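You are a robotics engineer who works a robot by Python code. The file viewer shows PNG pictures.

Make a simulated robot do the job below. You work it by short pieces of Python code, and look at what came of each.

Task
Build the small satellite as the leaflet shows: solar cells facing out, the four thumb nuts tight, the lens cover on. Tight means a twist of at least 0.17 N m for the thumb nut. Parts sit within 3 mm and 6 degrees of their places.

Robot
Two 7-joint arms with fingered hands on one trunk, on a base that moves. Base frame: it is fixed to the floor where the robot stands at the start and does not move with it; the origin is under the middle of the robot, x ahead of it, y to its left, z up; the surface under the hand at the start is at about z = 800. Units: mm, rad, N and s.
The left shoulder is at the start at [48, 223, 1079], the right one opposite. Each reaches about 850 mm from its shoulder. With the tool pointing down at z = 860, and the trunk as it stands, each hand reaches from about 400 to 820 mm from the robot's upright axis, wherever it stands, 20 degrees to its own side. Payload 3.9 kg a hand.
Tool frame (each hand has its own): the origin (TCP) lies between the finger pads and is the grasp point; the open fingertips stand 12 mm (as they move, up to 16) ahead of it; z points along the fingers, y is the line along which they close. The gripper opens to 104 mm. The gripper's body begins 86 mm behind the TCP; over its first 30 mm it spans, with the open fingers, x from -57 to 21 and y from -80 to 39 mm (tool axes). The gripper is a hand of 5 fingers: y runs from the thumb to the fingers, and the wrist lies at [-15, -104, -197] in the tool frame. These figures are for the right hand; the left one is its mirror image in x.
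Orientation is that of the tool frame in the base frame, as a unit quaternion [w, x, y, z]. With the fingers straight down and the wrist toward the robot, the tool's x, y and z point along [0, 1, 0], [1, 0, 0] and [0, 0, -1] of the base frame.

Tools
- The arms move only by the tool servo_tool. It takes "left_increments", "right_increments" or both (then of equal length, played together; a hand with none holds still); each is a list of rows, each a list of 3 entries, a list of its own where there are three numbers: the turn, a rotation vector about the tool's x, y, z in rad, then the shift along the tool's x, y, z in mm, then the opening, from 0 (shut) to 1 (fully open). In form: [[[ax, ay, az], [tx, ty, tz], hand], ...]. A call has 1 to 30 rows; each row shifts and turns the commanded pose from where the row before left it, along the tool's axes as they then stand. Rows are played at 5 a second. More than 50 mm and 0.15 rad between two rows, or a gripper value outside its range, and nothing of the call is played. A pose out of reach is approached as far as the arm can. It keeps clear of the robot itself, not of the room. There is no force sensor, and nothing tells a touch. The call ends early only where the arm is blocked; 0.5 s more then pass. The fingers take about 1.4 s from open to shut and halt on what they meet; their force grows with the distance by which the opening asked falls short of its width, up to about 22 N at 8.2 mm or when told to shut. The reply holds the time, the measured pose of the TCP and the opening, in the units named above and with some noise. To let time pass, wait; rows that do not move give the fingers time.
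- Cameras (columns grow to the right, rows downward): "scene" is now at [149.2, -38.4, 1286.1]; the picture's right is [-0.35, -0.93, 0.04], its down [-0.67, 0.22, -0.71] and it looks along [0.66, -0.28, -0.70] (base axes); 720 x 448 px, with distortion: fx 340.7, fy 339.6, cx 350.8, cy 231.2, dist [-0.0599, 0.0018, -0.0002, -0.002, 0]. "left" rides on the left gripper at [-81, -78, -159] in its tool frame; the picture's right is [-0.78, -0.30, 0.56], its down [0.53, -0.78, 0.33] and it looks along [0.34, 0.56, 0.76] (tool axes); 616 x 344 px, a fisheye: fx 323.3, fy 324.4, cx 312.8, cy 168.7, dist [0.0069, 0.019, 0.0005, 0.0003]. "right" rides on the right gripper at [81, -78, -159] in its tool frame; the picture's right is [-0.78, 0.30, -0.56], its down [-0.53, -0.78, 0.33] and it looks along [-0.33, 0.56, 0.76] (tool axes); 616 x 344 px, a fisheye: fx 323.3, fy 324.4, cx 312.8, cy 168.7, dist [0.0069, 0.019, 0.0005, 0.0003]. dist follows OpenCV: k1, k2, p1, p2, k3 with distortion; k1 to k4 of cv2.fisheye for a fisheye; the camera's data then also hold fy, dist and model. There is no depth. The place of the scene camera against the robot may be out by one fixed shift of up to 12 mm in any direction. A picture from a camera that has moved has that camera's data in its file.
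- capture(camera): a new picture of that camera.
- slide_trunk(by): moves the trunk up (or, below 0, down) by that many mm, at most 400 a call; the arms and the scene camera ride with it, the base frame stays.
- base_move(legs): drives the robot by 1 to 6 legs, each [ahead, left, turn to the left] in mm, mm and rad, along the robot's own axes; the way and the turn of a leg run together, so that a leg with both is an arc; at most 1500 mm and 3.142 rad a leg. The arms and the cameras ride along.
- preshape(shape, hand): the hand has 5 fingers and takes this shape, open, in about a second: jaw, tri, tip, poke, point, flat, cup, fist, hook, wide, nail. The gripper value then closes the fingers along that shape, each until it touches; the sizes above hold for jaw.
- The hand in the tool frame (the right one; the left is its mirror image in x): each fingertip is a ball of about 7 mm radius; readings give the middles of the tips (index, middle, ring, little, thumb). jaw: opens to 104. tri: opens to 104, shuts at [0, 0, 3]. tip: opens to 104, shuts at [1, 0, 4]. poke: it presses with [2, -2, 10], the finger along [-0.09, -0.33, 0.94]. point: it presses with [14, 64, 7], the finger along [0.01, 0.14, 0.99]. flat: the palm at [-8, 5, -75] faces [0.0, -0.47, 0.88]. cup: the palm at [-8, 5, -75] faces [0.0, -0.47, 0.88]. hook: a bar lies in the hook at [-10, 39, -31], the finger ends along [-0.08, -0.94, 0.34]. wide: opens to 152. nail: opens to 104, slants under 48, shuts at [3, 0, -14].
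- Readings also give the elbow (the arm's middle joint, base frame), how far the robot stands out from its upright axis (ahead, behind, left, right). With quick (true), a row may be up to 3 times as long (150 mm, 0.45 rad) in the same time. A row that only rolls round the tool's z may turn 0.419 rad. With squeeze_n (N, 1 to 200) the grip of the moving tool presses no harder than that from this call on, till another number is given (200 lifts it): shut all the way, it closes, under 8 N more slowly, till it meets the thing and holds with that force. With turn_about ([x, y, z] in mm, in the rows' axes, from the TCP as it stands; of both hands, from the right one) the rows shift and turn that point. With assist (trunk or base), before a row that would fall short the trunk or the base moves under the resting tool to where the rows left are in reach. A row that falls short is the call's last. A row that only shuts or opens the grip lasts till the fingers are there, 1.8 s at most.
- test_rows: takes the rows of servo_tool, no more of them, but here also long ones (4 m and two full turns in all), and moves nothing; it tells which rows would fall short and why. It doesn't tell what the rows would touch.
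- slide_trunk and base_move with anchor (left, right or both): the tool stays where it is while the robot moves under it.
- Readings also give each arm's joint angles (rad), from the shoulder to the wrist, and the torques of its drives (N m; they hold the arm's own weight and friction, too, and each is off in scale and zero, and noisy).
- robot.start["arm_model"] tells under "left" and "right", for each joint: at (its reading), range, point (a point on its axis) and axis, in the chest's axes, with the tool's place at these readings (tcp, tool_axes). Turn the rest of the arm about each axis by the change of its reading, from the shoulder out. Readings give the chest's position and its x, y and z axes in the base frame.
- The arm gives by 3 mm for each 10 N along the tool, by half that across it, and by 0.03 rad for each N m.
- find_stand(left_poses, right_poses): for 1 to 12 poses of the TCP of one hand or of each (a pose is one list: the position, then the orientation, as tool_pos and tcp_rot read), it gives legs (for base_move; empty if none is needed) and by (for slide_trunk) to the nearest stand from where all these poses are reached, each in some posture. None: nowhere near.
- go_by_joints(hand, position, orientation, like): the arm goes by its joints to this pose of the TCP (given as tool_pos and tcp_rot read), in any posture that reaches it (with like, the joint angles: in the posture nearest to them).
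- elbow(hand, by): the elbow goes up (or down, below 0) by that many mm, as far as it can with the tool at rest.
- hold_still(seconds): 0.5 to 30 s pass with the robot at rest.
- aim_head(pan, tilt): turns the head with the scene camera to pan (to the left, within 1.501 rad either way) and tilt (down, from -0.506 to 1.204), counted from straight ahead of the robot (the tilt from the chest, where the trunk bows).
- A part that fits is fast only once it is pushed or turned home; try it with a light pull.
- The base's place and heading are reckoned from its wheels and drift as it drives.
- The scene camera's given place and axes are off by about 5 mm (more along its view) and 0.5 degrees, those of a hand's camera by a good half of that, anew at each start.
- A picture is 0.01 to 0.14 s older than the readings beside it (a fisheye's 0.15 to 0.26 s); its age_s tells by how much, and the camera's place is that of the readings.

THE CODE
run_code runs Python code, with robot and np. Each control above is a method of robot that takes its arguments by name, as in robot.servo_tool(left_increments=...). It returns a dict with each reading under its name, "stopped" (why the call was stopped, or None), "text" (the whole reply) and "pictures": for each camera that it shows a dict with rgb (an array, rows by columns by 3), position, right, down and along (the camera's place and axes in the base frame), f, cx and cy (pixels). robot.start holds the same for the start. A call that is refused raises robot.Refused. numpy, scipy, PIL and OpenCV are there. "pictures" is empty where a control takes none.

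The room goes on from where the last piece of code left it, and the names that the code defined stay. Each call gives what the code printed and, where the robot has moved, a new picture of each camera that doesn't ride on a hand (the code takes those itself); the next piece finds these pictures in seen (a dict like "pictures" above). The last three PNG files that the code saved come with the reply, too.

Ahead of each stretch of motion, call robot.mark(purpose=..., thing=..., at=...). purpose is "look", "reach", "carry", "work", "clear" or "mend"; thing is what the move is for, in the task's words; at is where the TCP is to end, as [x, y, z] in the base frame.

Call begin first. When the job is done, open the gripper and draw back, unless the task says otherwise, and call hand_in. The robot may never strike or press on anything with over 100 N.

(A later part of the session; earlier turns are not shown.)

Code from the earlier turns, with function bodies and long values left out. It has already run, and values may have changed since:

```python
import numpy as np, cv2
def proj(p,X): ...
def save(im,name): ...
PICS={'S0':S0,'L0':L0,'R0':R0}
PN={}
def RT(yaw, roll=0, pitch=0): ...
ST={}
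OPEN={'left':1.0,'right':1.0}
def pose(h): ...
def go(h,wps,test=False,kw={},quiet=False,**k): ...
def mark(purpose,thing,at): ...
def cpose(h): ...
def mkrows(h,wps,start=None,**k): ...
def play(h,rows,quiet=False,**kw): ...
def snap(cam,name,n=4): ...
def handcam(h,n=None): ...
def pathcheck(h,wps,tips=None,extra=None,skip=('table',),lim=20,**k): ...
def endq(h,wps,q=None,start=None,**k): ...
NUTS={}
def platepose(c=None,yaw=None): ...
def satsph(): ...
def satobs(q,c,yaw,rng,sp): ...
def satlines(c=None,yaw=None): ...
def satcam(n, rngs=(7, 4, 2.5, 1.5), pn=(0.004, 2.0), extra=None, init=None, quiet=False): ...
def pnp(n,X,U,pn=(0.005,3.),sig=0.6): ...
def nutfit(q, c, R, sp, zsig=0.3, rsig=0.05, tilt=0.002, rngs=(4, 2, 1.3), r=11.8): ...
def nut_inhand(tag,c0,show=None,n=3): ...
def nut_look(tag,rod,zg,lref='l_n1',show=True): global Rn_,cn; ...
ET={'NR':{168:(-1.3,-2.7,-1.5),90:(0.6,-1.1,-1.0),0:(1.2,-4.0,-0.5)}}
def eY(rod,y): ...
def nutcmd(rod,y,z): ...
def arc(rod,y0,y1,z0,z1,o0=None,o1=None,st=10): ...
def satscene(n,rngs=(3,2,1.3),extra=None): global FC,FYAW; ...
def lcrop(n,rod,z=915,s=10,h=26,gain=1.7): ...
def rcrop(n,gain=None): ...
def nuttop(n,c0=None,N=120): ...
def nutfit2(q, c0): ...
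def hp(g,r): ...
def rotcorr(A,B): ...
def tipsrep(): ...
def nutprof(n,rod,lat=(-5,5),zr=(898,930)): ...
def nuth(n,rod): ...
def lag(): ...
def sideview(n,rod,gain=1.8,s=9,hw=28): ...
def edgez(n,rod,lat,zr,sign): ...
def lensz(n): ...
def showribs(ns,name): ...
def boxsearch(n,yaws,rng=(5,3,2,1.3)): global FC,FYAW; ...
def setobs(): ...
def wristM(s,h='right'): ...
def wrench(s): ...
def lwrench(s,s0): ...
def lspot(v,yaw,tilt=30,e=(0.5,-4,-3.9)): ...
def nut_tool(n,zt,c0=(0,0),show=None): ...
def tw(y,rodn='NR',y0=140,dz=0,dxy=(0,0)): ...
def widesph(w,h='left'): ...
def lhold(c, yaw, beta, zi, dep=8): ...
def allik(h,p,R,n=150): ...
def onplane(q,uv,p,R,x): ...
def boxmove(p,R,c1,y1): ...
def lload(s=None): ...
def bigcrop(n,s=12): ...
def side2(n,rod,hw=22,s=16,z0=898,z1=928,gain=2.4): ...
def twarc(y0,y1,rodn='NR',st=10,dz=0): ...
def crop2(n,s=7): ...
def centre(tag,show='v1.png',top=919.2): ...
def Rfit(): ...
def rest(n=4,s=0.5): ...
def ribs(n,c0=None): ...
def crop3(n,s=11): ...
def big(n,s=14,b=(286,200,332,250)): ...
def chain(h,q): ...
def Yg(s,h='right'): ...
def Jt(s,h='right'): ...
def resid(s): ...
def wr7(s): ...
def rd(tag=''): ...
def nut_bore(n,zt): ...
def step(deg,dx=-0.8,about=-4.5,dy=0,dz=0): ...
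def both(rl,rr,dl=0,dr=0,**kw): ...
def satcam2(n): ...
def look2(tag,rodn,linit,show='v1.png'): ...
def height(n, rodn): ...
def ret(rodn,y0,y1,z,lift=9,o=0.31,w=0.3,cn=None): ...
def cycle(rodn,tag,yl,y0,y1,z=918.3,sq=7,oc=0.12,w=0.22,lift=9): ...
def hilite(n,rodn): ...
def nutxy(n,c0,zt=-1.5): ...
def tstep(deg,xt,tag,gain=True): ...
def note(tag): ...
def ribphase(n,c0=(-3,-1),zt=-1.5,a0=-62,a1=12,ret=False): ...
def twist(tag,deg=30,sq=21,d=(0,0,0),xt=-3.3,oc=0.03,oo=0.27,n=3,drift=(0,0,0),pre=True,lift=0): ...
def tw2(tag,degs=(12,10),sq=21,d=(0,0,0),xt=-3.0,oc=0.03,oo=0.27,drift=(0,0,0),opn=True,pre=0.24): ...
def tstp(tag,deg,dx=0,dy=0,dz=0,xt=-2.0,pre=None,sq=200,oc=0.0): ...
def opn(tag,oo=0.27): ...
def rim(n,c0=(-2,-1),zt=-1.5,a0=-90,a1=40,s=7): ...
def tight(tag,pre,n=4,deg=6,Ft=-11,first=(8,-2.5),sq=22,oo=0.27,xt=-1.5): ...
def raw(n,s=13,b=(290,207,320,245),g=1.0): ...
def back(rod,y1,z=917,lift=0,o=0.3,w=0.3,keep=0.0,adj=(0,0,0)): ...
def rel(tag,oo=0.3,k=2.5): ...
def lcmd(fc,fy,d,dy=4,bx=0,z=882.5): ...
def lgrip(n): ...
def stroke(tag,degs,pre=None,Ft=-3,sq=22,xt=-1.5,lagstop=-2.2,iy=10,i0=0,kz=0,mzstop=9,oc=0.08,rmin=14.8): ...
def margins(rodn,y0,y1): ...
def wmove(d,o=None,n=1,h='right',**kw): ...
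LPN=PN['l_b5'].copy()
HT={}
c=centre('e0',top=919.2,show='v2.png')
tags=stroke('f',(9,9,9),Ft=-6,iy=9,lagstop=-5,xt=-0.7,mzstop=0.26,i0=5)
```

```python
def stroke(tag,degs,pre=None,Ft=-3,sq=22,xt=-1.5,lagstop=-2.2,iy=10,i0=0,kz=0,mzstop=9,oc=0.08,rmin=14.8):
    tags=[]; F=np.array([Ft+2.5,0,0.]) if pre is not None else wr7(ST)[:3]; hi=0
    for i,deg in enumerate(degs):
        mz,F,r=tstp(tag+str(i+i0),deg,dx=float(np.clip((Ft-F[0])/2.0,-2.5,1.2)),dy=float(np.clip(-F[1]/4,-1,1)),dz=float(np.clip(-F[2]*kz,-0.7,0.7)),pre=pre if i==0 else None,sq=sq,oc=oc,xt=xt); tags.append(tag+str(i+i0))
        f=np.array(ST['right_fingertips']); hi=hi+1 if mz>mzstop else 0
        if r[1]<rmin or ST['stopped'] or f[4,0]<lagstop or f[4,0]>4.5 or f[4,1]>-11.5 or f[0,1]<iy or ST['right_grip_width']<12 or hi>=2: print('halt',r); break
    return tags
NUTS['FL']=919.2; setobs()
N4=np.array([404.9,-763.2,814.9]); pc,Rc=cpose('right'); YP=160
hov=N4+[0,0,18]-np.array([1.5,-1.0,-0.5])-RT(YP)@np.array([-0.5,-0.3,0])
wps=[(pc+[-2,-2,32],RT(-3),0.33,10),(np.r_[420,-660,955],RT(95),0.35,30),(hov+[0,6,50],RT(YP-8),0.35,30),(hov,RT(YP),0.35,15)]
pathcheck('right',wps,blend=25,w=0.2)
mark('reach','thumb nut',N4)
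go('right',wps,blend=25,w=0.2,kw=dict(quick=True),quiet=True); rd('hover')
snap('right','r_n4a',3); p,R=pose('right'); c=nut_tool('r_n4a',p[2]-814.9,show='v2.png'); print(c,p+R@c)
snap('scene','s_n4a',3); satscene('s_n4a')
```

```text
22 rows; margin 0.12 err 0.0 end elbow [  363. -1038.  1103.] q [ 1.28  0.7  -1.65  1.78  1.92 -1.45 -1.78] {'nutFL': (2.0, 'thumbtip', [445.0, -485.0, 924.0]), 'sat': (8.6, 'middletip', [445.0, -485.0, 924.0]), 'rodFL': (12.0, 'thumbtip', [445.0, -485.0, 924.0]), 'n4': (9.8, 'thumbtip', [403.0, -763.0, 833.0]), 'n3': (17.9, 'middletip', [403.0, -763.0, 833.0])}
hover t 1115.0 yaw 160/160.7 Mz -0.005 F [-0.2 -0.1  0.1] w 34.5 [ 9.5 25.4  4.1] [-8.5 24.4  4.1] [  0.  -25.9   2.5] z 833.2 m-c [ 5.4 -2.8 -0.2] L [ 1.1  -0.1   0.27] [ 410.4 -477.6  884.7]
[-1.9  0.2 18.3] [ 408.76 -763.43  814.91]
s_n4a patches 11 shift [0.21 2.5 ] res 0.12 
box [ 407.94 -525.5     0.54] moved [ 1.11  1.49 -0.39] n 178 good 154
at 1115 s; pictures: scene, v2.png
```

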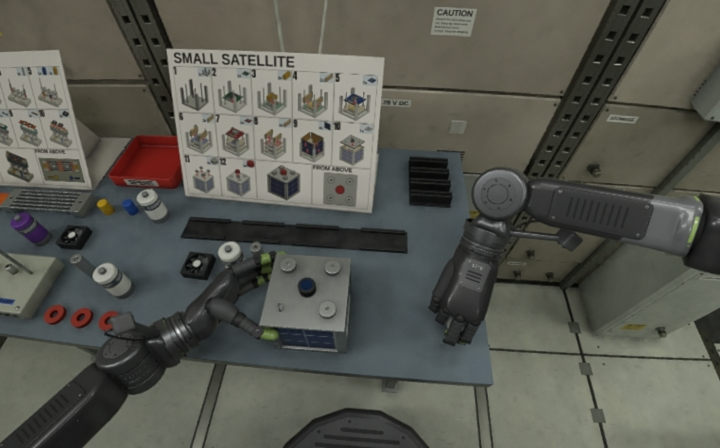

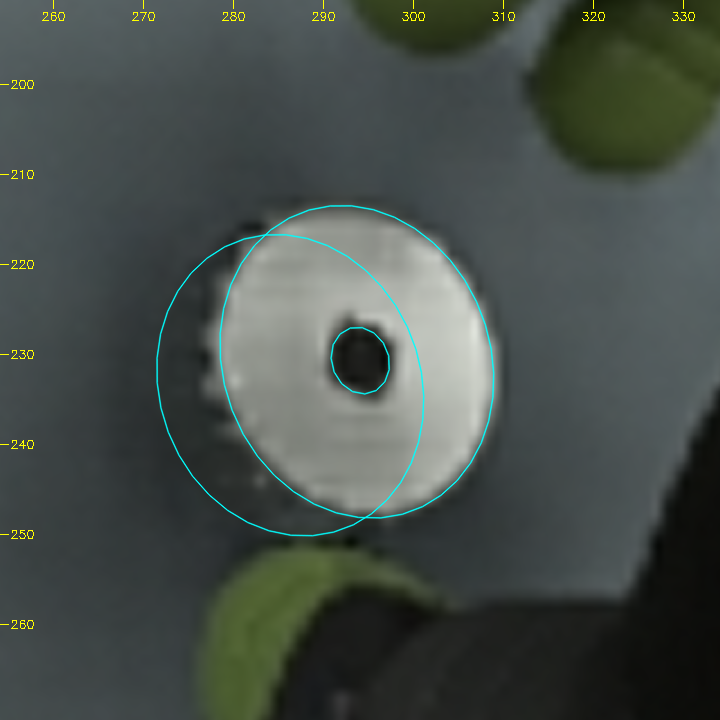

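```python
play('right',[[[0,0,0],[-0.7,0.6,6.5],0.34],[[0,0,0],[-0.7,0.6,8],0.33],[[0,0,0],[0,0,4],0.32]],quiet=True); rd('down')
play('right',[[[0,0,0],[0,0,0],0.05]],quiet=True,squeeze_n=5); rd('grip'); r=Rfit(); print(r)
snap('right','r_n4b',2); print(nutxy('r_n4b',(0,-1)))
if r[1]>16 and abs(r[0][0])<4:
    ET['NL']={200:np.array([-1.2,-3.1,-1.4]),180:np.array([-0.8,-2.9,-1.5]),140:np.array([0.0,-2.5,-1.8]),90:np.array([1.0,-2.5,-2.8]),10:np.array([1.8,-3.4,-2.6]),-20:np.array([1.6,-3.8,-2.4])}
    ROD='NL'; pc,Rc=cpose('right'); tgt=nutcmd('NL',185,941.5)+[0,-0.7,0]
    wps=[(pc+[0,0,25],RT(YP),0.05,10),(np.r_[pc[0]-8,-670,955],RT(168),0.05,28),(tgt+[0,-6,16],RT(183),0.05,30),(tgt,RT(185),0.05,9)]
    mark('carry','thumb nut',nutcmd('NL',185,921))
    go('right',wps,blend=30,quiet=True); rd('hover'); print(Rfit())
    out=look2('h0','NL',LPN); lgrip('l_h0')
```

```text
down t 1116.3 yaw 160/160.7 Mz -0.042 F [-0.5  0.1  0.4] w 33.3 [ 8.7 23.8  3.8] [-9.6 23.9  4.5] [ -0.4 -25.8   2.9] z 815.7 m-c [ 5.3 -3.6  0.8] L [ 1.07 -0.12  0.27] [ 410.4 -477.4  884.6]
grip t 1117.4 yaw 160/160.7 Mz 0.009 F [-0.   0.   0.1] w 18.2 [ 7.1 14.9  2.4] [-9.  15.4  3.9] [  0.4 -16.6   3.2] z 815.6 m-c [ 5.4 -3.6  0.7] L [1.06 0.01 0.31] [ 410.4 -477.4  884.6]
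(array([-1.4,  0.2]), 16.9)
[ 0.85 -0.5  -1.5 ]
hover t 1122.0 yaw -175/-174.3 Mz -0.026 F [-0.5  0.3  0.5] w 17.3 [ 8.8 14.5  3.8] [-9.  15.4  3.9] [  0.4 -16.6   3.2] z 942.1 m-c [ 0.4 -4.1 -0.9] L [0.26 0.55 0.17] [ 410.  -476.9  883.2]
(array([-0.8,  0.4]), 17.1)
s_h0 patches 6 shift [0.1  2.09] res 0.32 
box [ 409.35 -525.94    1.24] moved [ 1.4  -0.44  0.7 ] n 118 good 88
r_h0 n 98 good 101 pn [ 0.4  -0.16  9.91  0.65  1.13 -1.8 ]
vision [ 372.31 -495.68  940.54] [-173.67    0.12    0.27] vis-cmd [-1.97 -5.38 -2.44] [-0.09 -0.28  1.33]
l_h0 n 117 good 111 pn [-0.09  2.31  7.87  1.22 -3.9  -2.05]
nut tool (z=0) [-0.3 -0.3  0. ] nut-rod [-2.04 -2.66] z 940.5371828482428 per mm up [ 0.55 -0.44]
left tips in box frame [[67.8, 52.5, 887.3], [65.5, 49.7, 870.6], [65.4, 55.5, 854.4], [-64.0, 42.6, 881.0]]
at 1122 s; pictures: scene, v1.png
```

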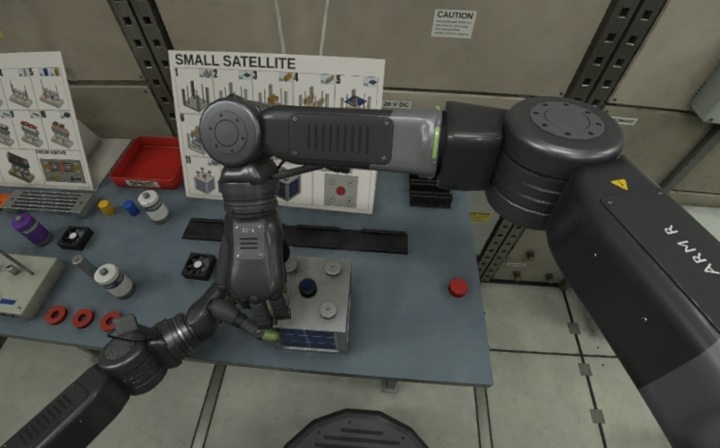

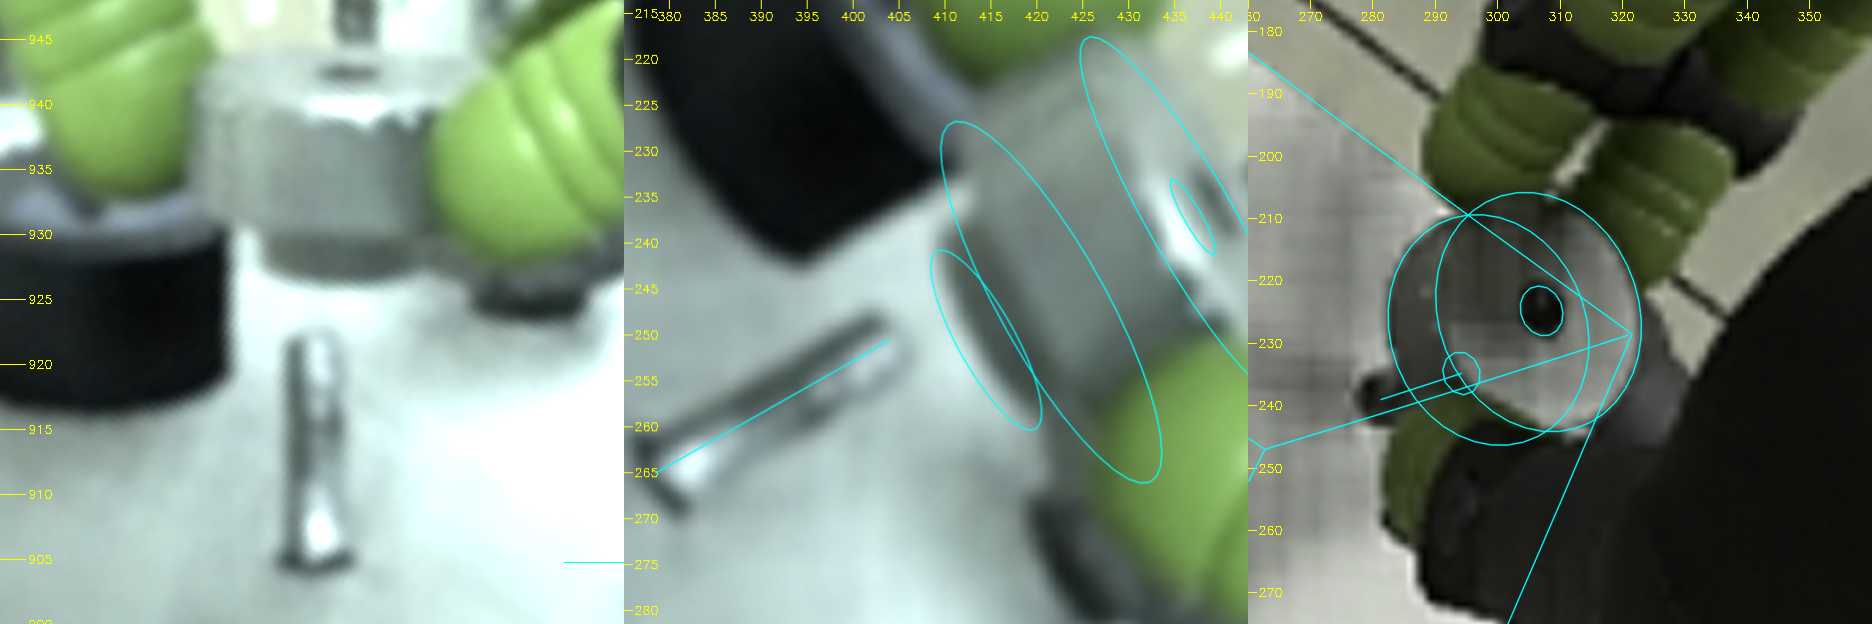

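```python
wmove((1.2,3.0,-2.5)); rd('')
out=look2('h1','NL',PN['l_h0'])
```

```text
t 1122.6 yaw -175/-174.3 Mz -0.025 F [-0.   0.   0.2] w 17.3 [ 8.8 14.5  3.8] [-9.  15.4  3.9] [  0.4 -16.6   3.2] z 939.8 m-c [ 0.2 -3.  -0.7] L [0.27 0.51 0.14] [ 410.  -476.9  883.2]
s_h1 patches 6 shift [0.18 2.07] res 0.33 
box [ 409.27 -525.95    1.22] moved [-0.07 -0.01 -0.02] n 121 good 90
r_h1 n 105 good 109 pn [ 1.18  0.91  8.39 -1.28 -0.48 -0.65]
vision [ 373.44 -493.49  939.01] [-173.72    0.11    0.19] vis-cmd [-2.05 -6.19 -1.46] [-0.09 -0.2   1.28]
l_h1 n 115 good 106 pn [-0.57  1.78  8.32  1.06 -4.1  -2.47]
nut tool (z=0) [-0.4 -0.3  0. ] nut-rod [-0.87 -0.37] z 939.0120145767713 per mm up [ 0.55 -0.44]
at 1123 s; pictures: scene, v1.png
```

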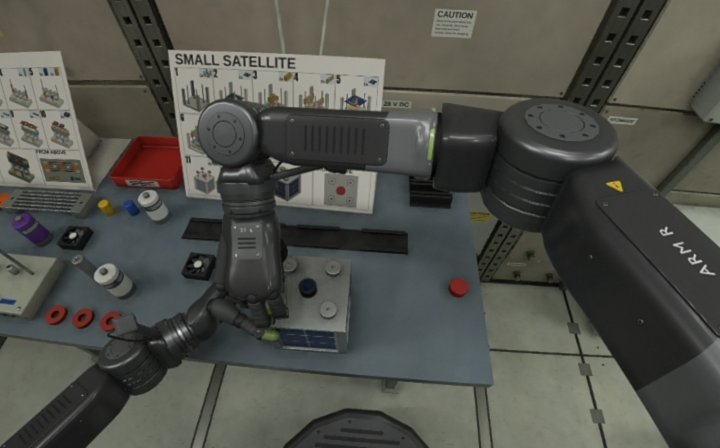

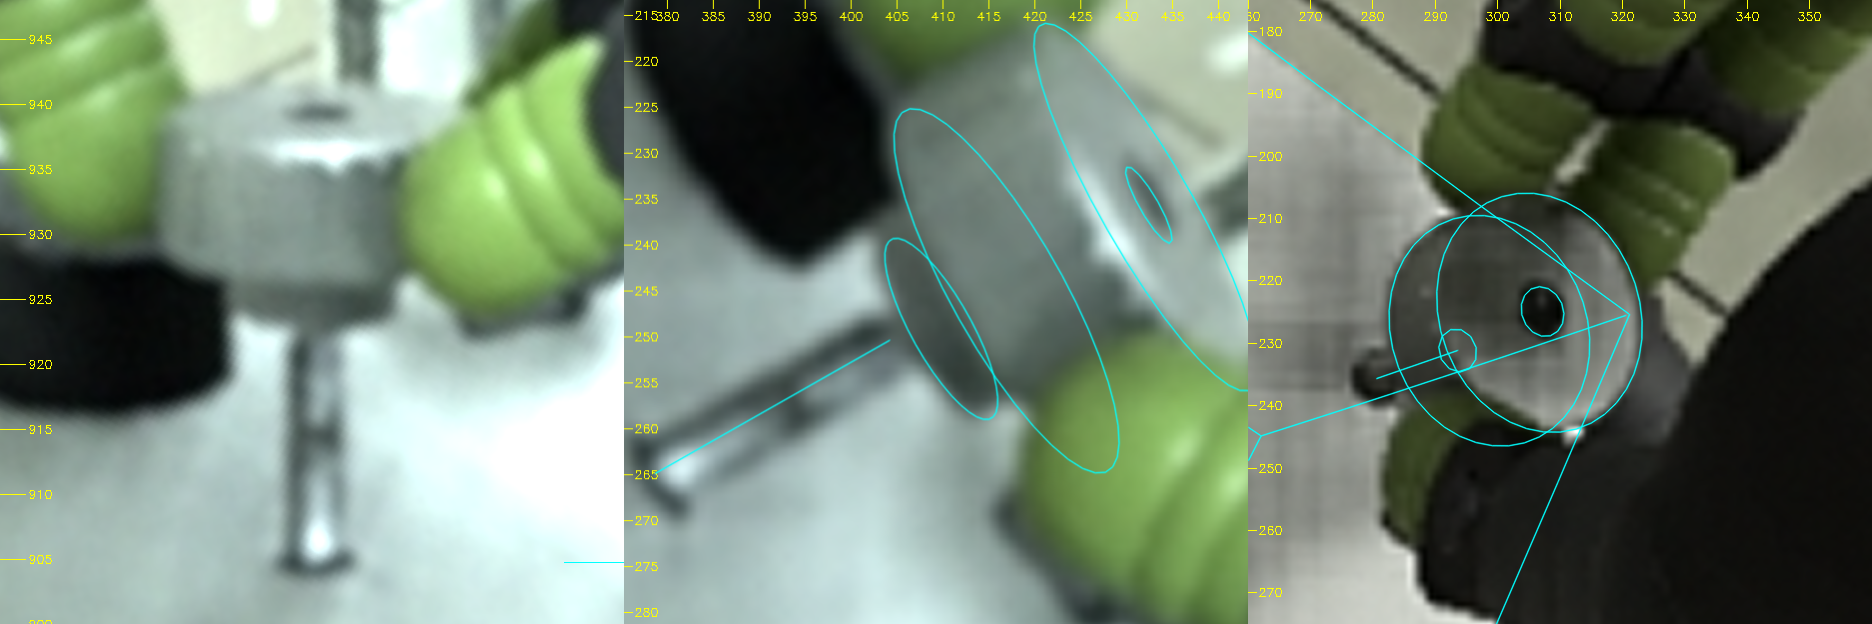

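```python
wmove((0.2,0.2,-7),n=2); rd('7')
if wr7(ST)[2]<3:
    wmove((0,0,-11.3),n=3); rd('18.3')
out=look2('h2','NL',PN['l_h0']); print(Rfit())
```

```text
7 t 1123.4 yaw -175/-174.3 Mz -0.043 F [-0.4  0.2  0.7] w 17.3 [ 8.8 14.5  3.8] [-9.  15.4  3.9] [  0.4 -16.6   3.2] z 933.4 m-c [ 0.2 -4.1 -0.1] L [0.21 0.49 0.11] [ 410.1 -476.9  883.4]
18.3 t 1124.5 yaw -175/-174.3 Mz 0.025 F [-1.1 -0.1  3.4] w 17.4 [ 8.8 14.5  3.8] [-9.  15.4  3.9] [  0.4 -16.6   3.2] z 922.6 m-c [-1.1 -4.4  0.4] L [0.11 0.11 0.09] [ 410.  -476.8  883.4]
s_h2 patches 7 shift [0.48 2.11] res 0.11 
box [ 407.3  -525.61    1.23] moved [-1.97  0.35  0.01] n 124 good 87
r_h2 n 99 good 98 pn [-0.15  1.01 10.06 -2.24  0.09 -2.85]
vision [ 371.81 -492.01  921.16] [-173.76    0.05    0.22] vis-cmd [-3.88 -4.91 -1.02] [-0.03 -0.23  1.24]
l_h2 n 76 good 74 pn [-1.23  6.3   3.23 -0.13 -2.38 -1.41]
nut tool (z=0) [-1.2  0.4  0. ] nut-rod [-1.3   1.48] z 921.1584528560572 per mm up [ 0.55 -0.45]
(array([-0.8,  0.4]), 17.1)
at 1124 s; pictures: scene, v1.png
```

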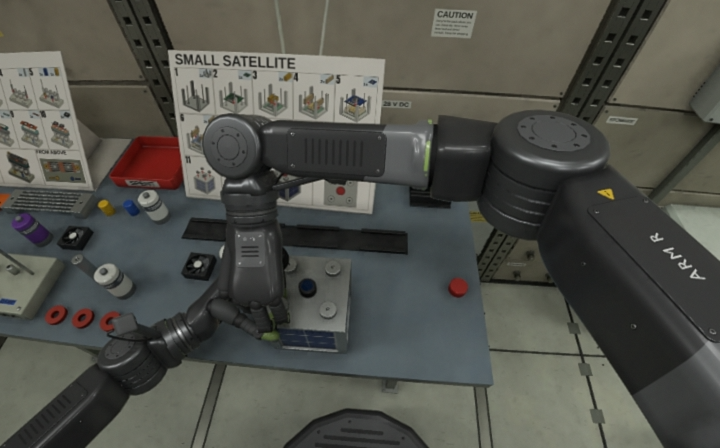

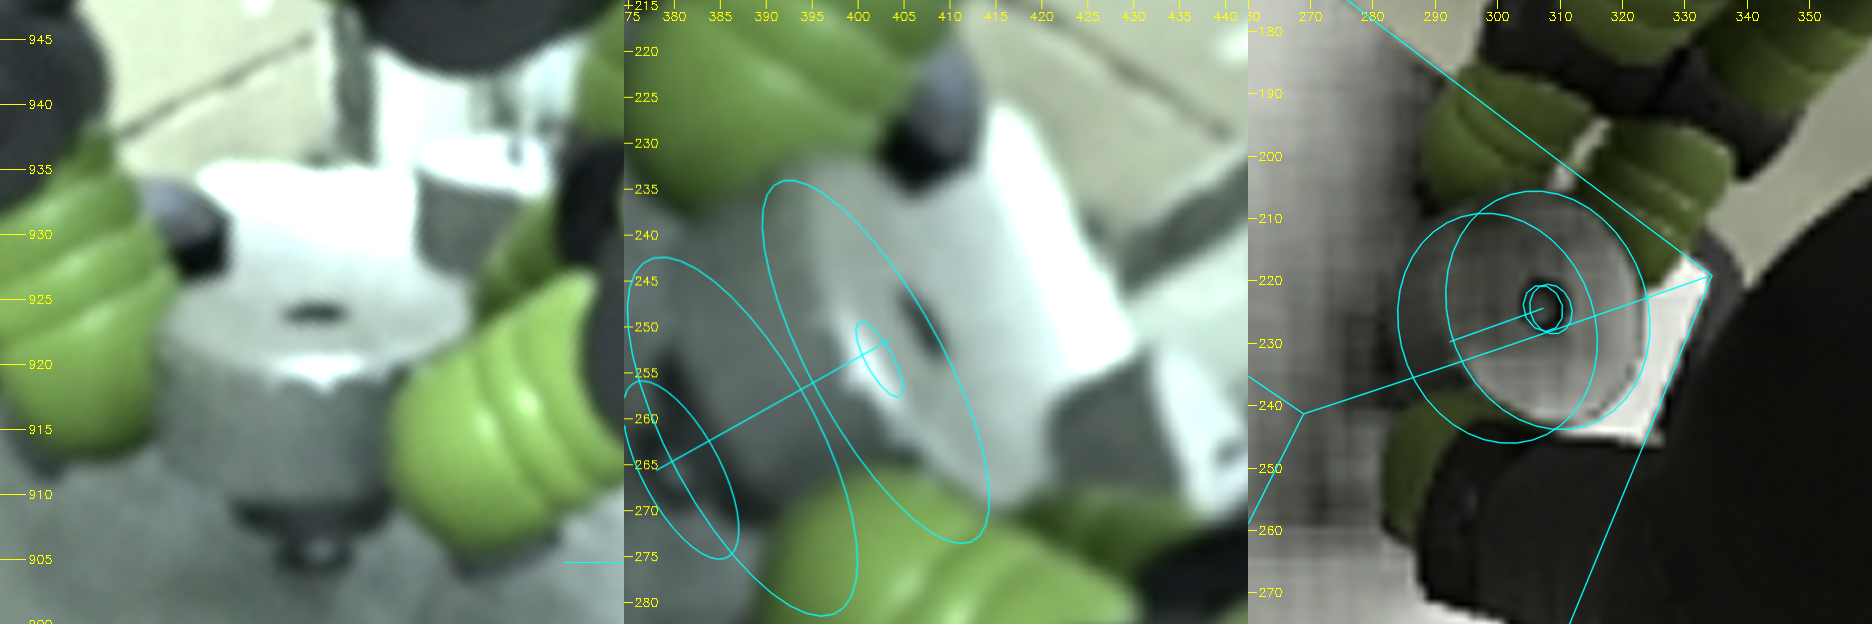

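```python
FC=np.array([408.6,-525.8]); FYAW=1.1
pc,Rc=cpose('right'); z0=pc[2]+eY('NL',185)[2]; off=pc-nutcmd('NL',185,z0); print(z0,off)
mark('work','thumb nut',nutcmd('NL',-10,921))
ys=np.linspace(185,-10,21)[1:]
wps=[(nutcmd('NL',y,z0+0.6*np.interp(y,[100,185],[1,0]))+off*np.interp(y,[60,185],[0.3,1]),RT(y),None) for y in ys]
play('right',mkrows('right',wps,w=0.2,blend=0),quiet=True,quick=True); rd('end'); print(Rfit())
snap('right','r_h3',2); snap('left','l_h3',3); snap('scene','s_h3',3); satscene('s_h3'); satcam('l_h3',rngs=(4,2.5,1.5),pn=(0.008,3),init=PN['l_h1']); LPN=PN['l_h3'].copy(); print(height('l_h3','NL'),hilite('l_h3','NL')); print(nutxy('r_h3',(0,-1)))
save(np.hstack([side2('l_h3','NL',hw=30,s=12,z0=895,z1=950),crop2('r_h3')]),'v1.png')
```

```text
920.699999999998 [1.07 3.13 0.  ]
end t 1128.8 yaw -10/-9.2 Mz 0.129 F [ 0.5 -3.1  0.5] w 19.4 [ 8.4 15.3  3.7] [-9.  15.4  3.9] [ -0.3 -16.3   2.2] z 922.4 m-c [ 0.7 -1.9 -1.4] L [0.18 0.66 0.14] [ 409.7 -476.6  883.5]
(array([-0.4,  0.7]), 17.0)
s_h3 patches 12 shift [0.74 2.07] res 0.08 
box mostly hidden 11
l_h3 n 102 good 100 pn [ 0.07  2.37  1.9   2.21 -3.37 -1.89]
913.58 922.97
[ 0.35 -0.3  -1.5 ]
at 1129 s; pictures: scene, v1.png
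```

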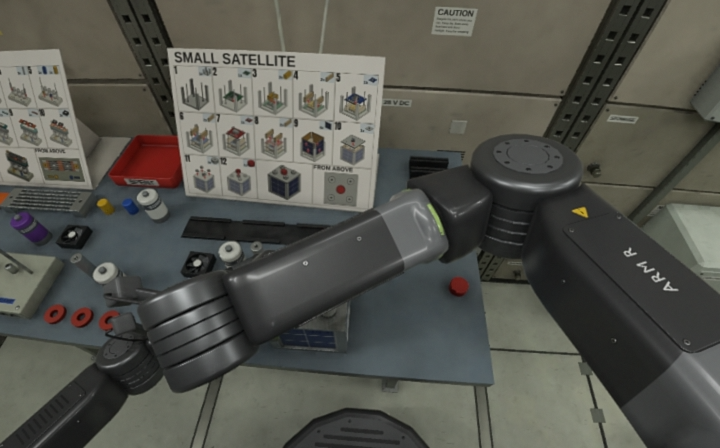

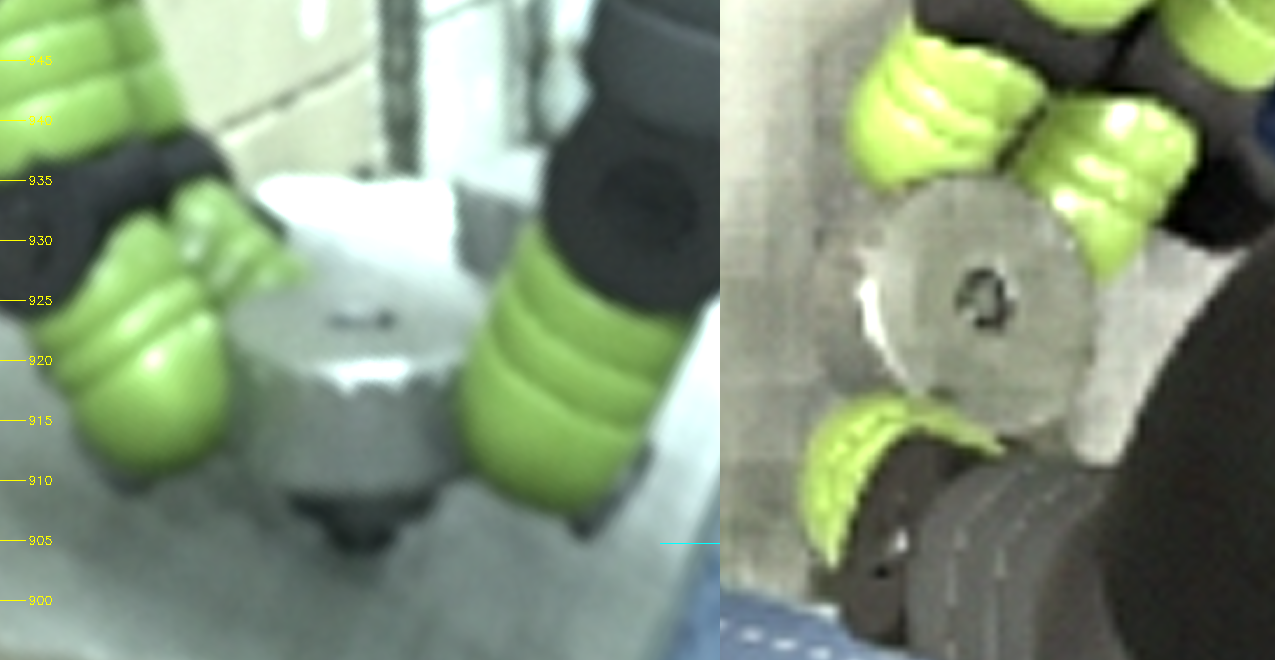

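```python
ET['NL']={200:np.array([-1.9,-5.0,-1.4]),185:np.array([-1.6,-4.8,-1.5]),140:np.array([-0.7,-4.2,-1.8]),90:np.array([0.4,-3.6,-2.6]),10:np.array([0.9,-4.3,-2.5]),-20:np.array([0.7,-4.6,-2.4])}
def ret(rodn,y0,y1,z,lift=9,o=0.31,w=0.3,cn=None):
    ys=np.linspace(y0,y1,int(np.ceil(abs(y1-y0)/10))+1)[1:]
    wps=[(nutcmd(rodn,y,z+lift*np.interp(y,[y0,y0+25,y1-14,y1],[0,1,1,0])),RT(y),o) for y in ys]
    o0=OPEN['right']; OPEN['right']=0.27; rows=mkrows('right',wps,w=w,blend=0); OPEN['right']=o0
    return [[[0,0,0],[0,0,0],0.27]]+rows
yl=-10
for i,z in enumerate((921.0,920.5)):
    mark('work','thumb nut',nutcmd('NL',-8,z))
    ok=cycle('NL','i%d'%i,yl,190,-8,z=z,sq=9,oc=0.1,w=0.24,lift=5); yl=-8; print(nutxy('r_i%d'%i,(0,-1)))
    if not ok: break
lgrip('l_i%d'%i)
save(np.hstack([side2('l_i%d'%i,'NL',hw=30,s=12,z0=895,z1=950),crop2('r_i%d'%i)]),'v1.png')
```

```text
i0 grip t 1134.3 yaw -170/-169.1 Mz 0.024 F [-0.7  0.2  0.7] w 17.2 [ 7.9 14.2  3.6] [-9.3 14.7  4.2] [  0.2 -16.4   2.6] z 920.7 m-c [-1.  -4.6 -1.8] L [0.19 0.36 0.13] [ 409.7 -476.6  883.4]
i0 end t 1138.1 yaw -8/-7.1 Mz 0.050 F [-0.6 -1.  -0.9] w 17.1 [ 9.5 13.5  3.8] [-9.3 14.7  4.2] [  0.5 -15.8   1.7] z 922.9 m-c [ 0.  -3.5 -0.5] L [0.21 0.65 0.15] [ 409.7 -476.7  883.4]
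    (array([-1.1,  0.2]), 16.7) (array([-0.8,  0.6]), 16.5) head bottom 913.27
[ 0.35 -1.   -1.5 ]
i1 grip t 1143.2 yaw -170/-169.3 Mz 0.028 F [ 0.   0.  -0.5] w 18.5 [ 8.4 14.9  3.5] [-8.2 15.4  3. ] [  0.3 -18.    2.9] z 922.0 m-c [-0.7 -2.3  0. ] L [0.19 0.25 0.1 ] [ 409.8 -476.6  883.4]
i1 end t 1147.1 yaw -8/-7.1 Mz 0.037 F [-0.7 -0.4 -1.9] w 17.8 [ 8.4 14.9  3.5] [-9.6 14.7  4. ] [  1.3 -16.3   1.6] z 922.1 m-c [-0.2 -3.3 -0.8] L [0.19 0.13 0.03] [ 409.4 -476.5  882.8]
    (array([-0.4, -0.4]), 17.6) (array([-0.4,  0.5]), 16.9) head bottom 912.73
[ 0.15 -0.85 -1.5 ]
left tips in box frame [[66.3, 52.7, 887.2], [65.6, 49.8, 870.3], [65.4, 56.1, 854.1], [-64.1, 42.5, 881.9]]
at 1147 s; pictures: scene, v1.png
```

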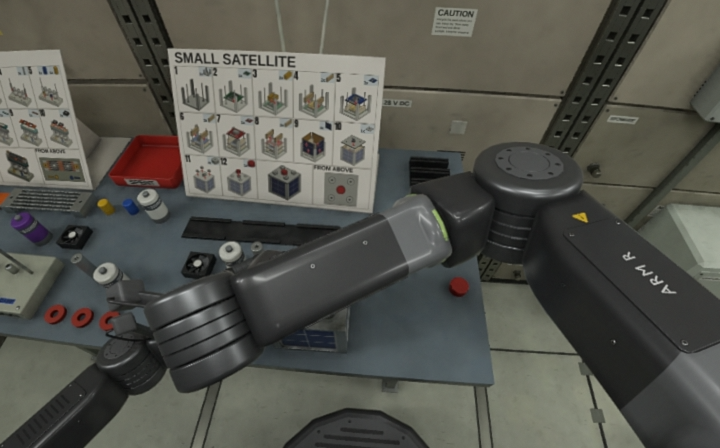

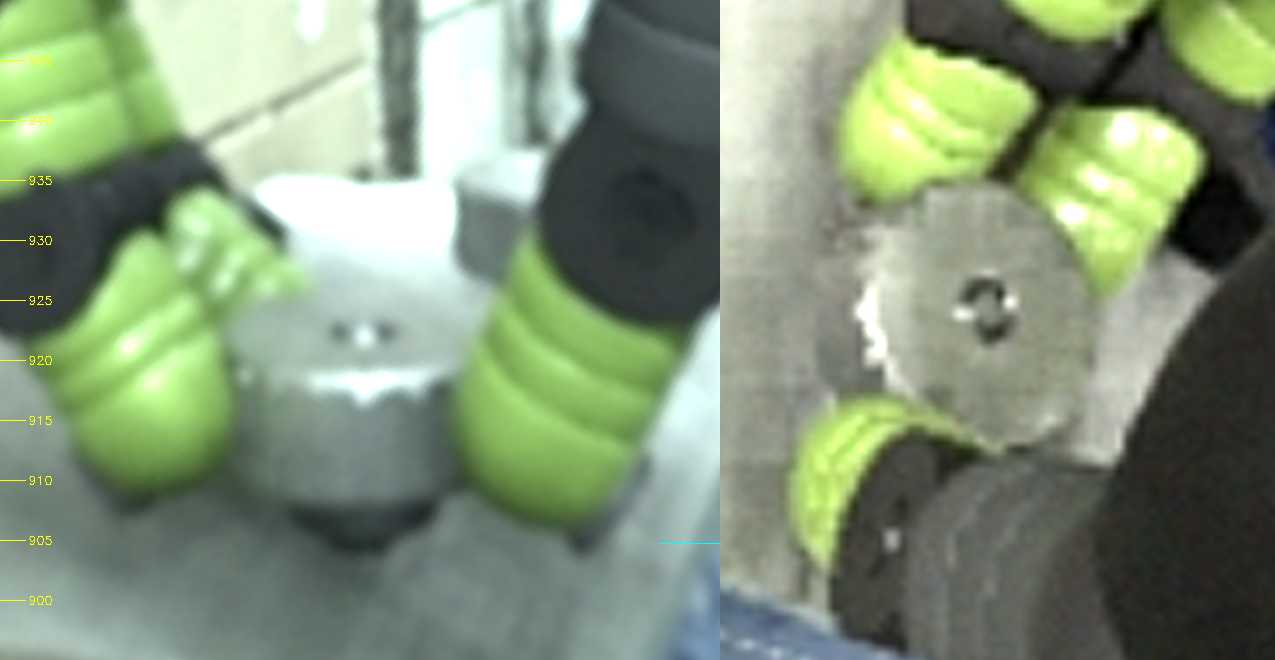

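```python
for i,z in zip(range(2,7),(920.0,919.5,919.1,918.8,918.6)):
    mark('work','thumb nut',nutcmd('NL',-8,z))
    ok=cycle('NL','i%d'%i,yl,190,-8,z=z,sq=9 if i<6 else 11,oc=0.1,w=0.24,lift=5); yl=-8; print(nutxy('r_i%d'%i,(0,-1)))
    if not ok or HT['i%d'%i]<910.2: break
lgrip('l_i%d'%i)
save(np.hstack([side2('l_i%d'%i,'NL',hw=30,s=12,z0=895,z1=950),crop2('r_i%d'%i)]),'v1.png')
```

```text
i2 grip t 1152.4 yaw -170/-169.3 Mz 0.018 F [-0.3  0.9 -0.9] w 18.9 [ 7.8 14.1  3.1] [-9.6 14.7  4. ] [  0.1 -17.    2.1] z 919.6 m-c [-0.6 -3.2 -1.9] L [0.24 0.24 0.15] [ 409.4 -476.6  882.9]
i2 end t 1156.6 yaw -8/-7.2 Mz 0.086 F [-0.3 -1.  -2.7] w 18.1 [ 8.6 14.8  3.9] [-9.6 14.7  4. ] [  0.4 -15.7   1.6] z 921.6 m-c [ 0.3 -1.2 -0.8] L [0.28 0.14 0.12] [ 409.3 -476.6  882.9]
    (array([-1.4, -0.1]), 16.9) (array([-0.4,  0.9]), 16.6) head bottom 912.21
[ 0.65 -0.7  -1.5 ]
i3 grip t 1161.7 yaw -170/-169.2 Mz 0.026 F [-0.2  1.1 -0.3] w 21.2 [ 8.9 14.5  3.1] [-8.3 16.4  3.9] [  0.1 -17.2   1.4] z 920.1 m-c [ 1.2 -3.1 -0.9] L [0.18 0.28 0.07] [ 409.3 -476.7  882.9]
i3 end t 1165.6 yaw -8/-7.2 Mz 0.009 F [-2.7  1.4 -0.4] w 19.9 [ 9.1 15.9  3.9] [-8.8 15.3  3.3] [  0.4 -16.7   1.5] z 921.0 m-c [ 0.4 -1.7 -0.9] L [0.15 0.19 0.16] [ 409.3 -476.7  883. ]
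    (array([-1.4,  0.3]), 17.5) (array([0.6, 0.7]), 17.4) head bottom 911.88
[-0.35 -0.15 -1.5 ]
i4 grip t 1170.5 yaw -170/-169.1 Mz 0.086 F [ 0.2  1.5 -0.5] w 21.4 [ 8.  16.4  2.6] [-9.1 17.6  3.4] [  0.4 -16.7   1.5] z 918.8 m-c [ 0.6 -3.2 -1.8] L [0.24 0.19 0.13] [ 409.4 -476.7  882.9]
i4 end t 1174.4 yaw -8/-6.8 Mz -0.008 F [-3.  -0.3 -1.2] w 16.3 [ 8.  14.9  4.3] [-8.9 14.3  3.8] [  1.7 -16.1   3.1] z 920.0 m-c [-0.1 -2.7 -1.5] L [0.16 0.17 0.17] [ 409.3 -476.6  883. ]
    (array([-1.7,  1.2]), 18.0) (array([0.1, 0.4]), 16.6) head bottom 911.43
[ 0.35 -0.35 -1.5 ]
i5 grip t 1179.7 yaw -170/-169.1 Mz -0.012 F [-0.1  0.7 -0.9] w 20.1 [ 7.5 15.4  3. ] [-9.7 16.7  3. ] [  0.5 -15.2   2.5] z 919.4 m-c [ 0.2 -4.6 -0.9] L [0.2  0.26 0.13] [ 409.4 -476.6  882.9]
i5 end t 1183.6 yaw -8/-7.2 Mz -0.024 F [-1.5 -0.2 -0.2] w 16.5 [ 9.4 15.2  3.8] [-8.4 15.6  3.6] [  0.5 -15.8   3. ] z 920.2 m-c [ 0.9 -3.3 -1. ] L [ 0.16 -0.03  0.11] [ 409.5 -476.8  883. ]
    (array([-2.2,  1.5]), 16.9) (array([0.2, 1.1]), 16.9) head bottom 910.87
[ 0.15 -1.5  -1.5 ]
i6 grip t 1188.9 yaw -170/-169.4 Mz 0.016 F [-0.7 -0.7 -1.1] w 12.2 [ 9.4 10.9  3.9] [-8.8 13.4  3.6] [  0.7 -13.8   3.2] z 919.0 m-c [-0.2 -3.4 -1.1] L [0.13 0.04 0.08] [ 409.6 -476.7  882.9]
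odd grip (array([-1.3,  0.8]), 14.7)
Traceback (most recent call last):
  File "code482", line 3, in <module>
    ok=cycle('NL','i%d'%i,yl,190,-8,z=z,sq=9 if i<6 else 11,oc=0.1,w=0.24,lift=5); yl=-8; print(nutxy('r_i%d'%i,(0,-1)))
                                                                                                ~~~~~^^^^^^^^^^^^^^^^^^
  File "code414", line 2, in nutxy
    q=dict(handcam('right'),rgb=PICS[n]['rgb'],name='x'); g=cv2.GaussianBlur(gray(q),(0,0),0.6); gm=np.sqrt(np.hypot(cv2.Sobel(g,cv2.CV_32F,1,0),cv2.Sobel(g,cv2.CV_32F,0,1)))
                                ~~~~^^^
KeyError: 'r_i6'
at 1189 s; pictures: scene
```

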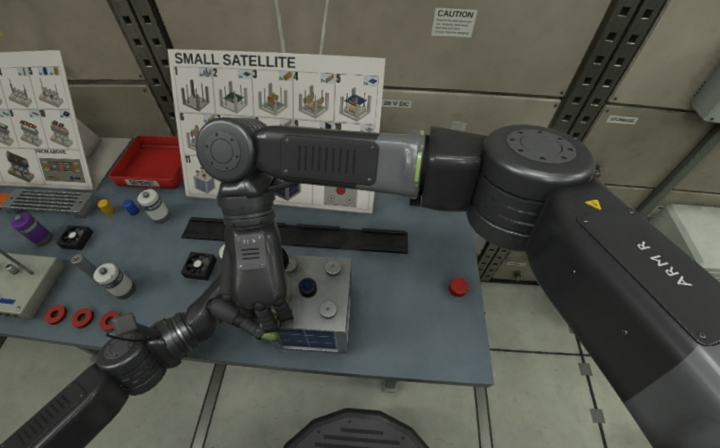

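```python
snap('right','r_i6g',3); snap('left','l_i6g',3); satcam('l_i6g',rngs=(4,2.5,1.5),pn=(0.008,3),init=LPN); print(height('l_i6g','NL'),nutxy('r_i6g',(0,-1)))
save(np.hstack([side2('l_i6g','NL',hw=30,s=12,z0=895,z1=950),crop2('r_i6g')]),'v1.png')
```

```text
l_i6g n 69 good 67 pn [-0.58  5.45 -0.78  1.17 -1.6  -0.48]
911.01 [-2.   -0.15 -1.5 ]
at 1189 s; pictures: v1.png
```

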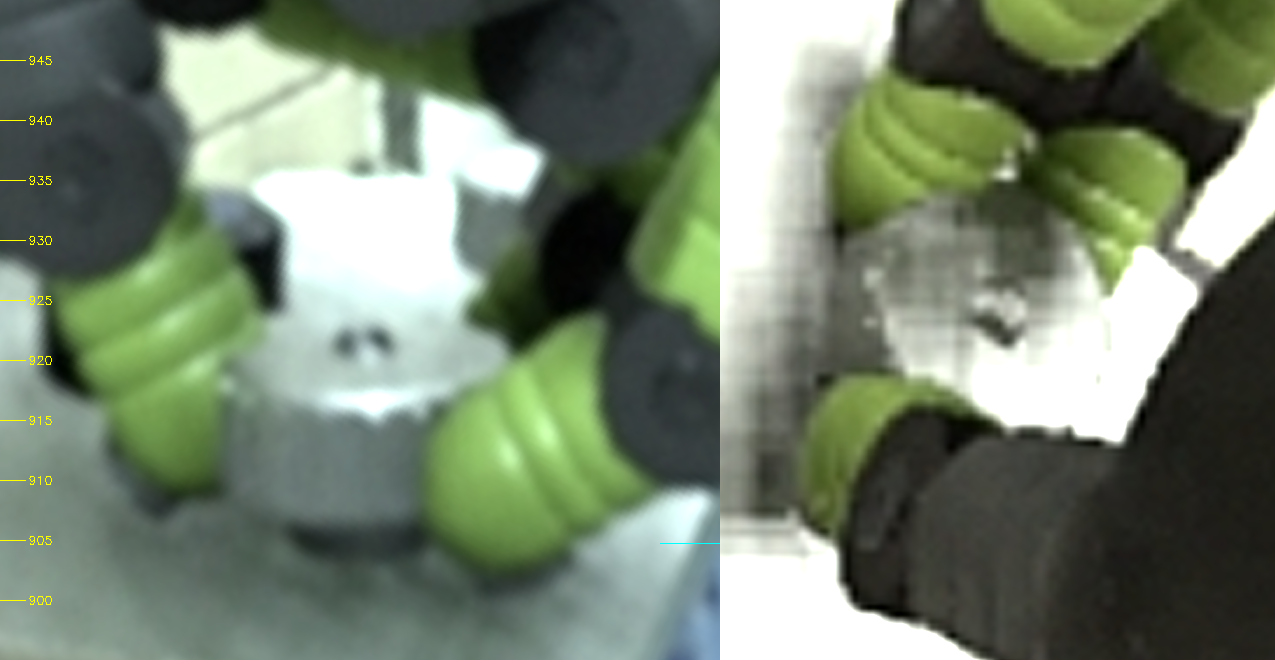

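```python
mark('work','thumb nut',nutcmd('NL',-8,918.8))
play('right',mkrows('right',arc('NL',190,-8,918.6,918.9),w=0.22,blend=0),quiet=True,quick=True); rd('i6 end'); print(Rfit())
snap('right','r_i6',2); snap('left','l_i6',3); satcam('l_i6',rngs=(4,2.5,1.5),pn=(0.008,3),init=LPN); HT['i6']=height('l_i6','NL'); print(HT['i6'],hilite('l_i6','NL'),nutxy('r_i6',(0,-1)))
save(np.hstack([side2('l_i6','NL',hw=30,s=12,z0=895,z1=950),crop2('r_i6')]),'v1.png')
```

```text
i6 end t 1193.0 yaw -8/-7.1 Mz 0.031 F [-1.6 -1.3 -0.3] w 9.1 [ 9.4 10.9  3.9] [-9.5 14.2  5.6] [ -0.2 -15.4   3.4] z 919.6 m-c [ 1.2 -2.6 -1.7] L [0.15 0.25 0.13] [ 409.3 -476.8  883. ]
(array([-2.2,  0.2]), 15.8)
l_i6 n 96 good 98 pn [ 0.88  3.55  2.52  1.04 -2.24 -0.71]
910.62 919.99 [ 0.   -2.85 -1.5 ]
at 1193 s; pictures: scene, v1.png
```

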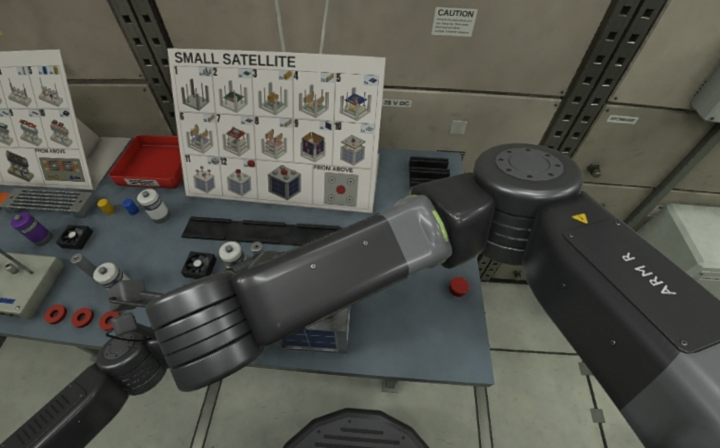

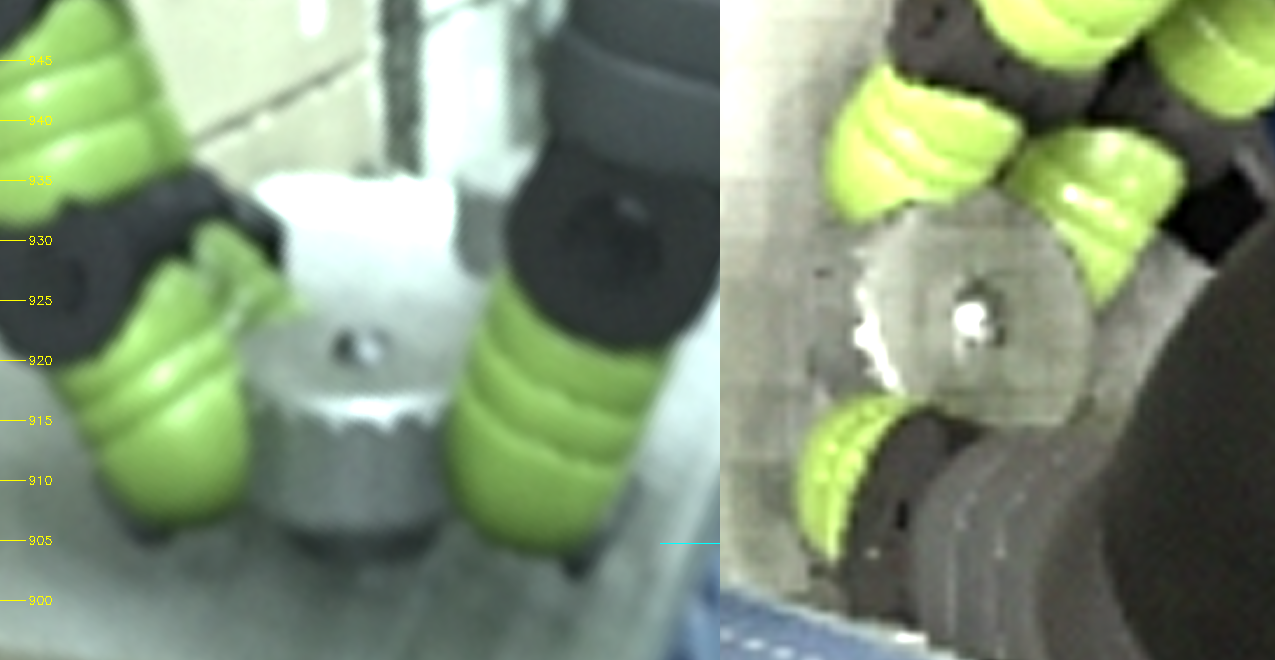

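```python
mark('work','thumb nut',nutcmd('NL',-8,918.9))
ok=cycle('NL','i7',-8,190,-8,z=919.0,sq=9,oc=0.11,w=0.24,lift=5)
if 'l_i7' in PICS:
    print(hilite('l_i7','NL'),nutxy('r_i7',(0,-1))); lgrip('l_i7')
    save(np.hstack([side2('l_i7','NL',hw=30,s=12,z0=895,z1=950),crop2('r_i7')]),'v1.png')
```

```text
i7 grip t 1198.7 yaw -170/-169.1 Mz 0.009 F [ 0.4 -1.5 -0.9] w 16.0 [ 9.7 13.6  4.1] [-7.9 16.5  4.4] [ -0.2 -16.2   2.8] z 919.4 m-c [ 0.1 -2.6 -1.1] L [ 0.18 -0.06  0.11] [ 409.6 -476.7  882.9]
i7 end t 1202.6 yaw -8/-7.1 Mz 0.006 F [ 1.7 -2.1  1. ] w 15.6 [ 9.7 13.6  4.1] [-8.9 12.6  3.3] [ -1.2 -15.5   2. ] z 921.1 m-c [-0.1 -4.8 -0.3] L [0.19 0.09 0.17] [ 409.4 -476.8  883. ]
    (array([-1.5,  0.8]), 17.0) (array([1.1, 0.2]), 15.9) head bottom 910.12
919.59 [ 0.5  -3.15 -1.5 ]
left tips in box frame [[65.9, 53.0, 887.5], [66.6, 50.4, 869.8], [65.5, 56.3, 854.6], [-63.8, 43.6, 881.5]]
at 1203 s; pictures: scene, v1.png
```

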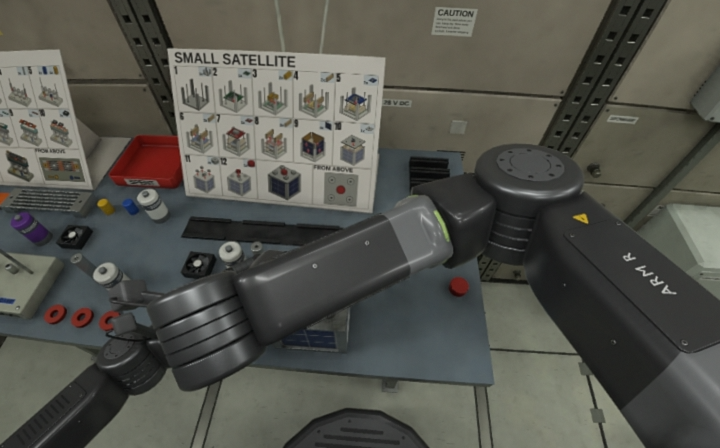

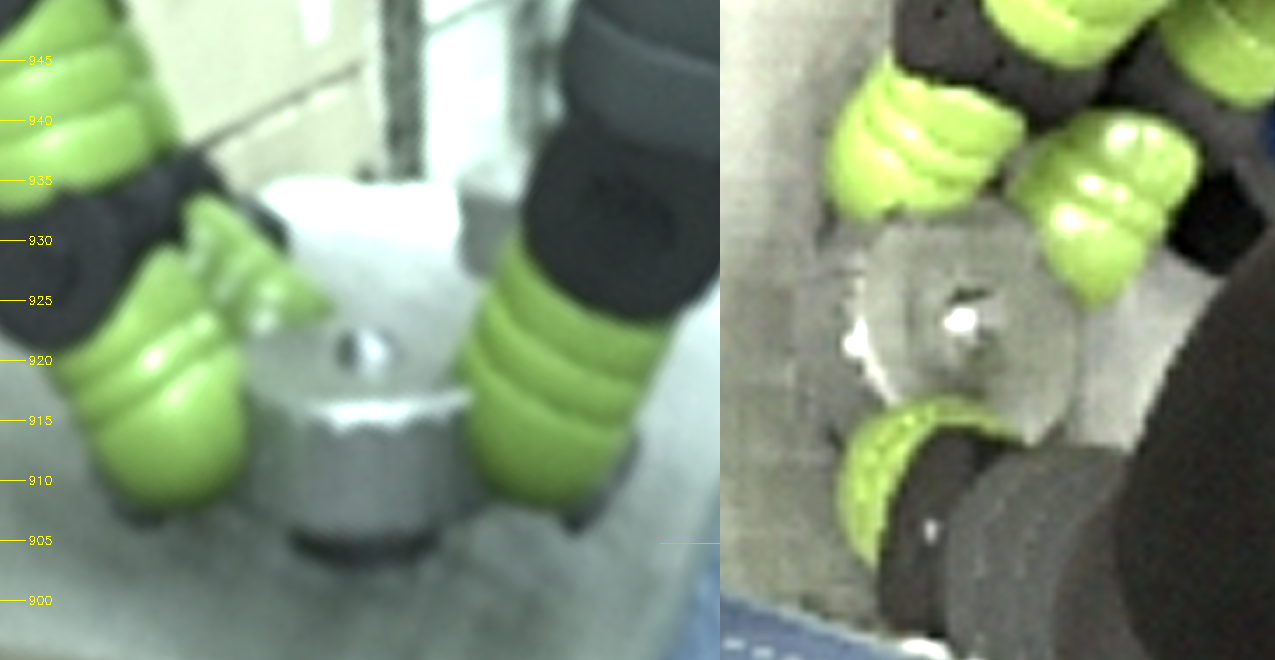

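```python
mark('work','thumb nut',nutcmd('NL',-5,918.5))
ok=cycle('NL','i8',-8,190,80,z=918.5,sq=10,oc=0.11,w=0.24,lift=5)
if 'l_i8' in PICS:
    print(hilite('l_i8','NL'),nutxy('r_i8',(0,-1)))
    save(np.hstack([side2('l_i8','NL',hw=30,s=12,z0=895,z1=950),crop2('r_i8')]),'v1.png')
```

```text
i8 grip t 1207.9 yaw -170/-169.3 Mz 0.027 F [-0.3  0.1  0.2] w 18.9 [ 9.7 13.6  4.1] [-9.7 17.   2.6] [  0.1 -15.5   2.9] z 917.9 m-c [ 0.3 -4.3 -2.1] L [0.09 0.08 0.08] [ 409.5 -476.6  883. ]
i8 end t 1210.4 yaw 80/80.8 Mz 0.023 F [-1.  -0.5  0.4] w 10.2 [ 9.5 12.3  4.3] [-7.9 13.5  3.9] [ -0.2 -15.3   2.5] z 918.8 m-c [ 0.7 -2.9 -2.3] L [ 0.05 -0.09  0.01] [ 409.5 -476.3  883. ]
    (array([-2.4,  1.5]), 17.2) (array([-0.1,  0.2]), 15.5) head bottom 911.97
923.32 [ 0.35 -0.5  -1.5 ]
at 1210 s; pictures: scene, v1.png
```

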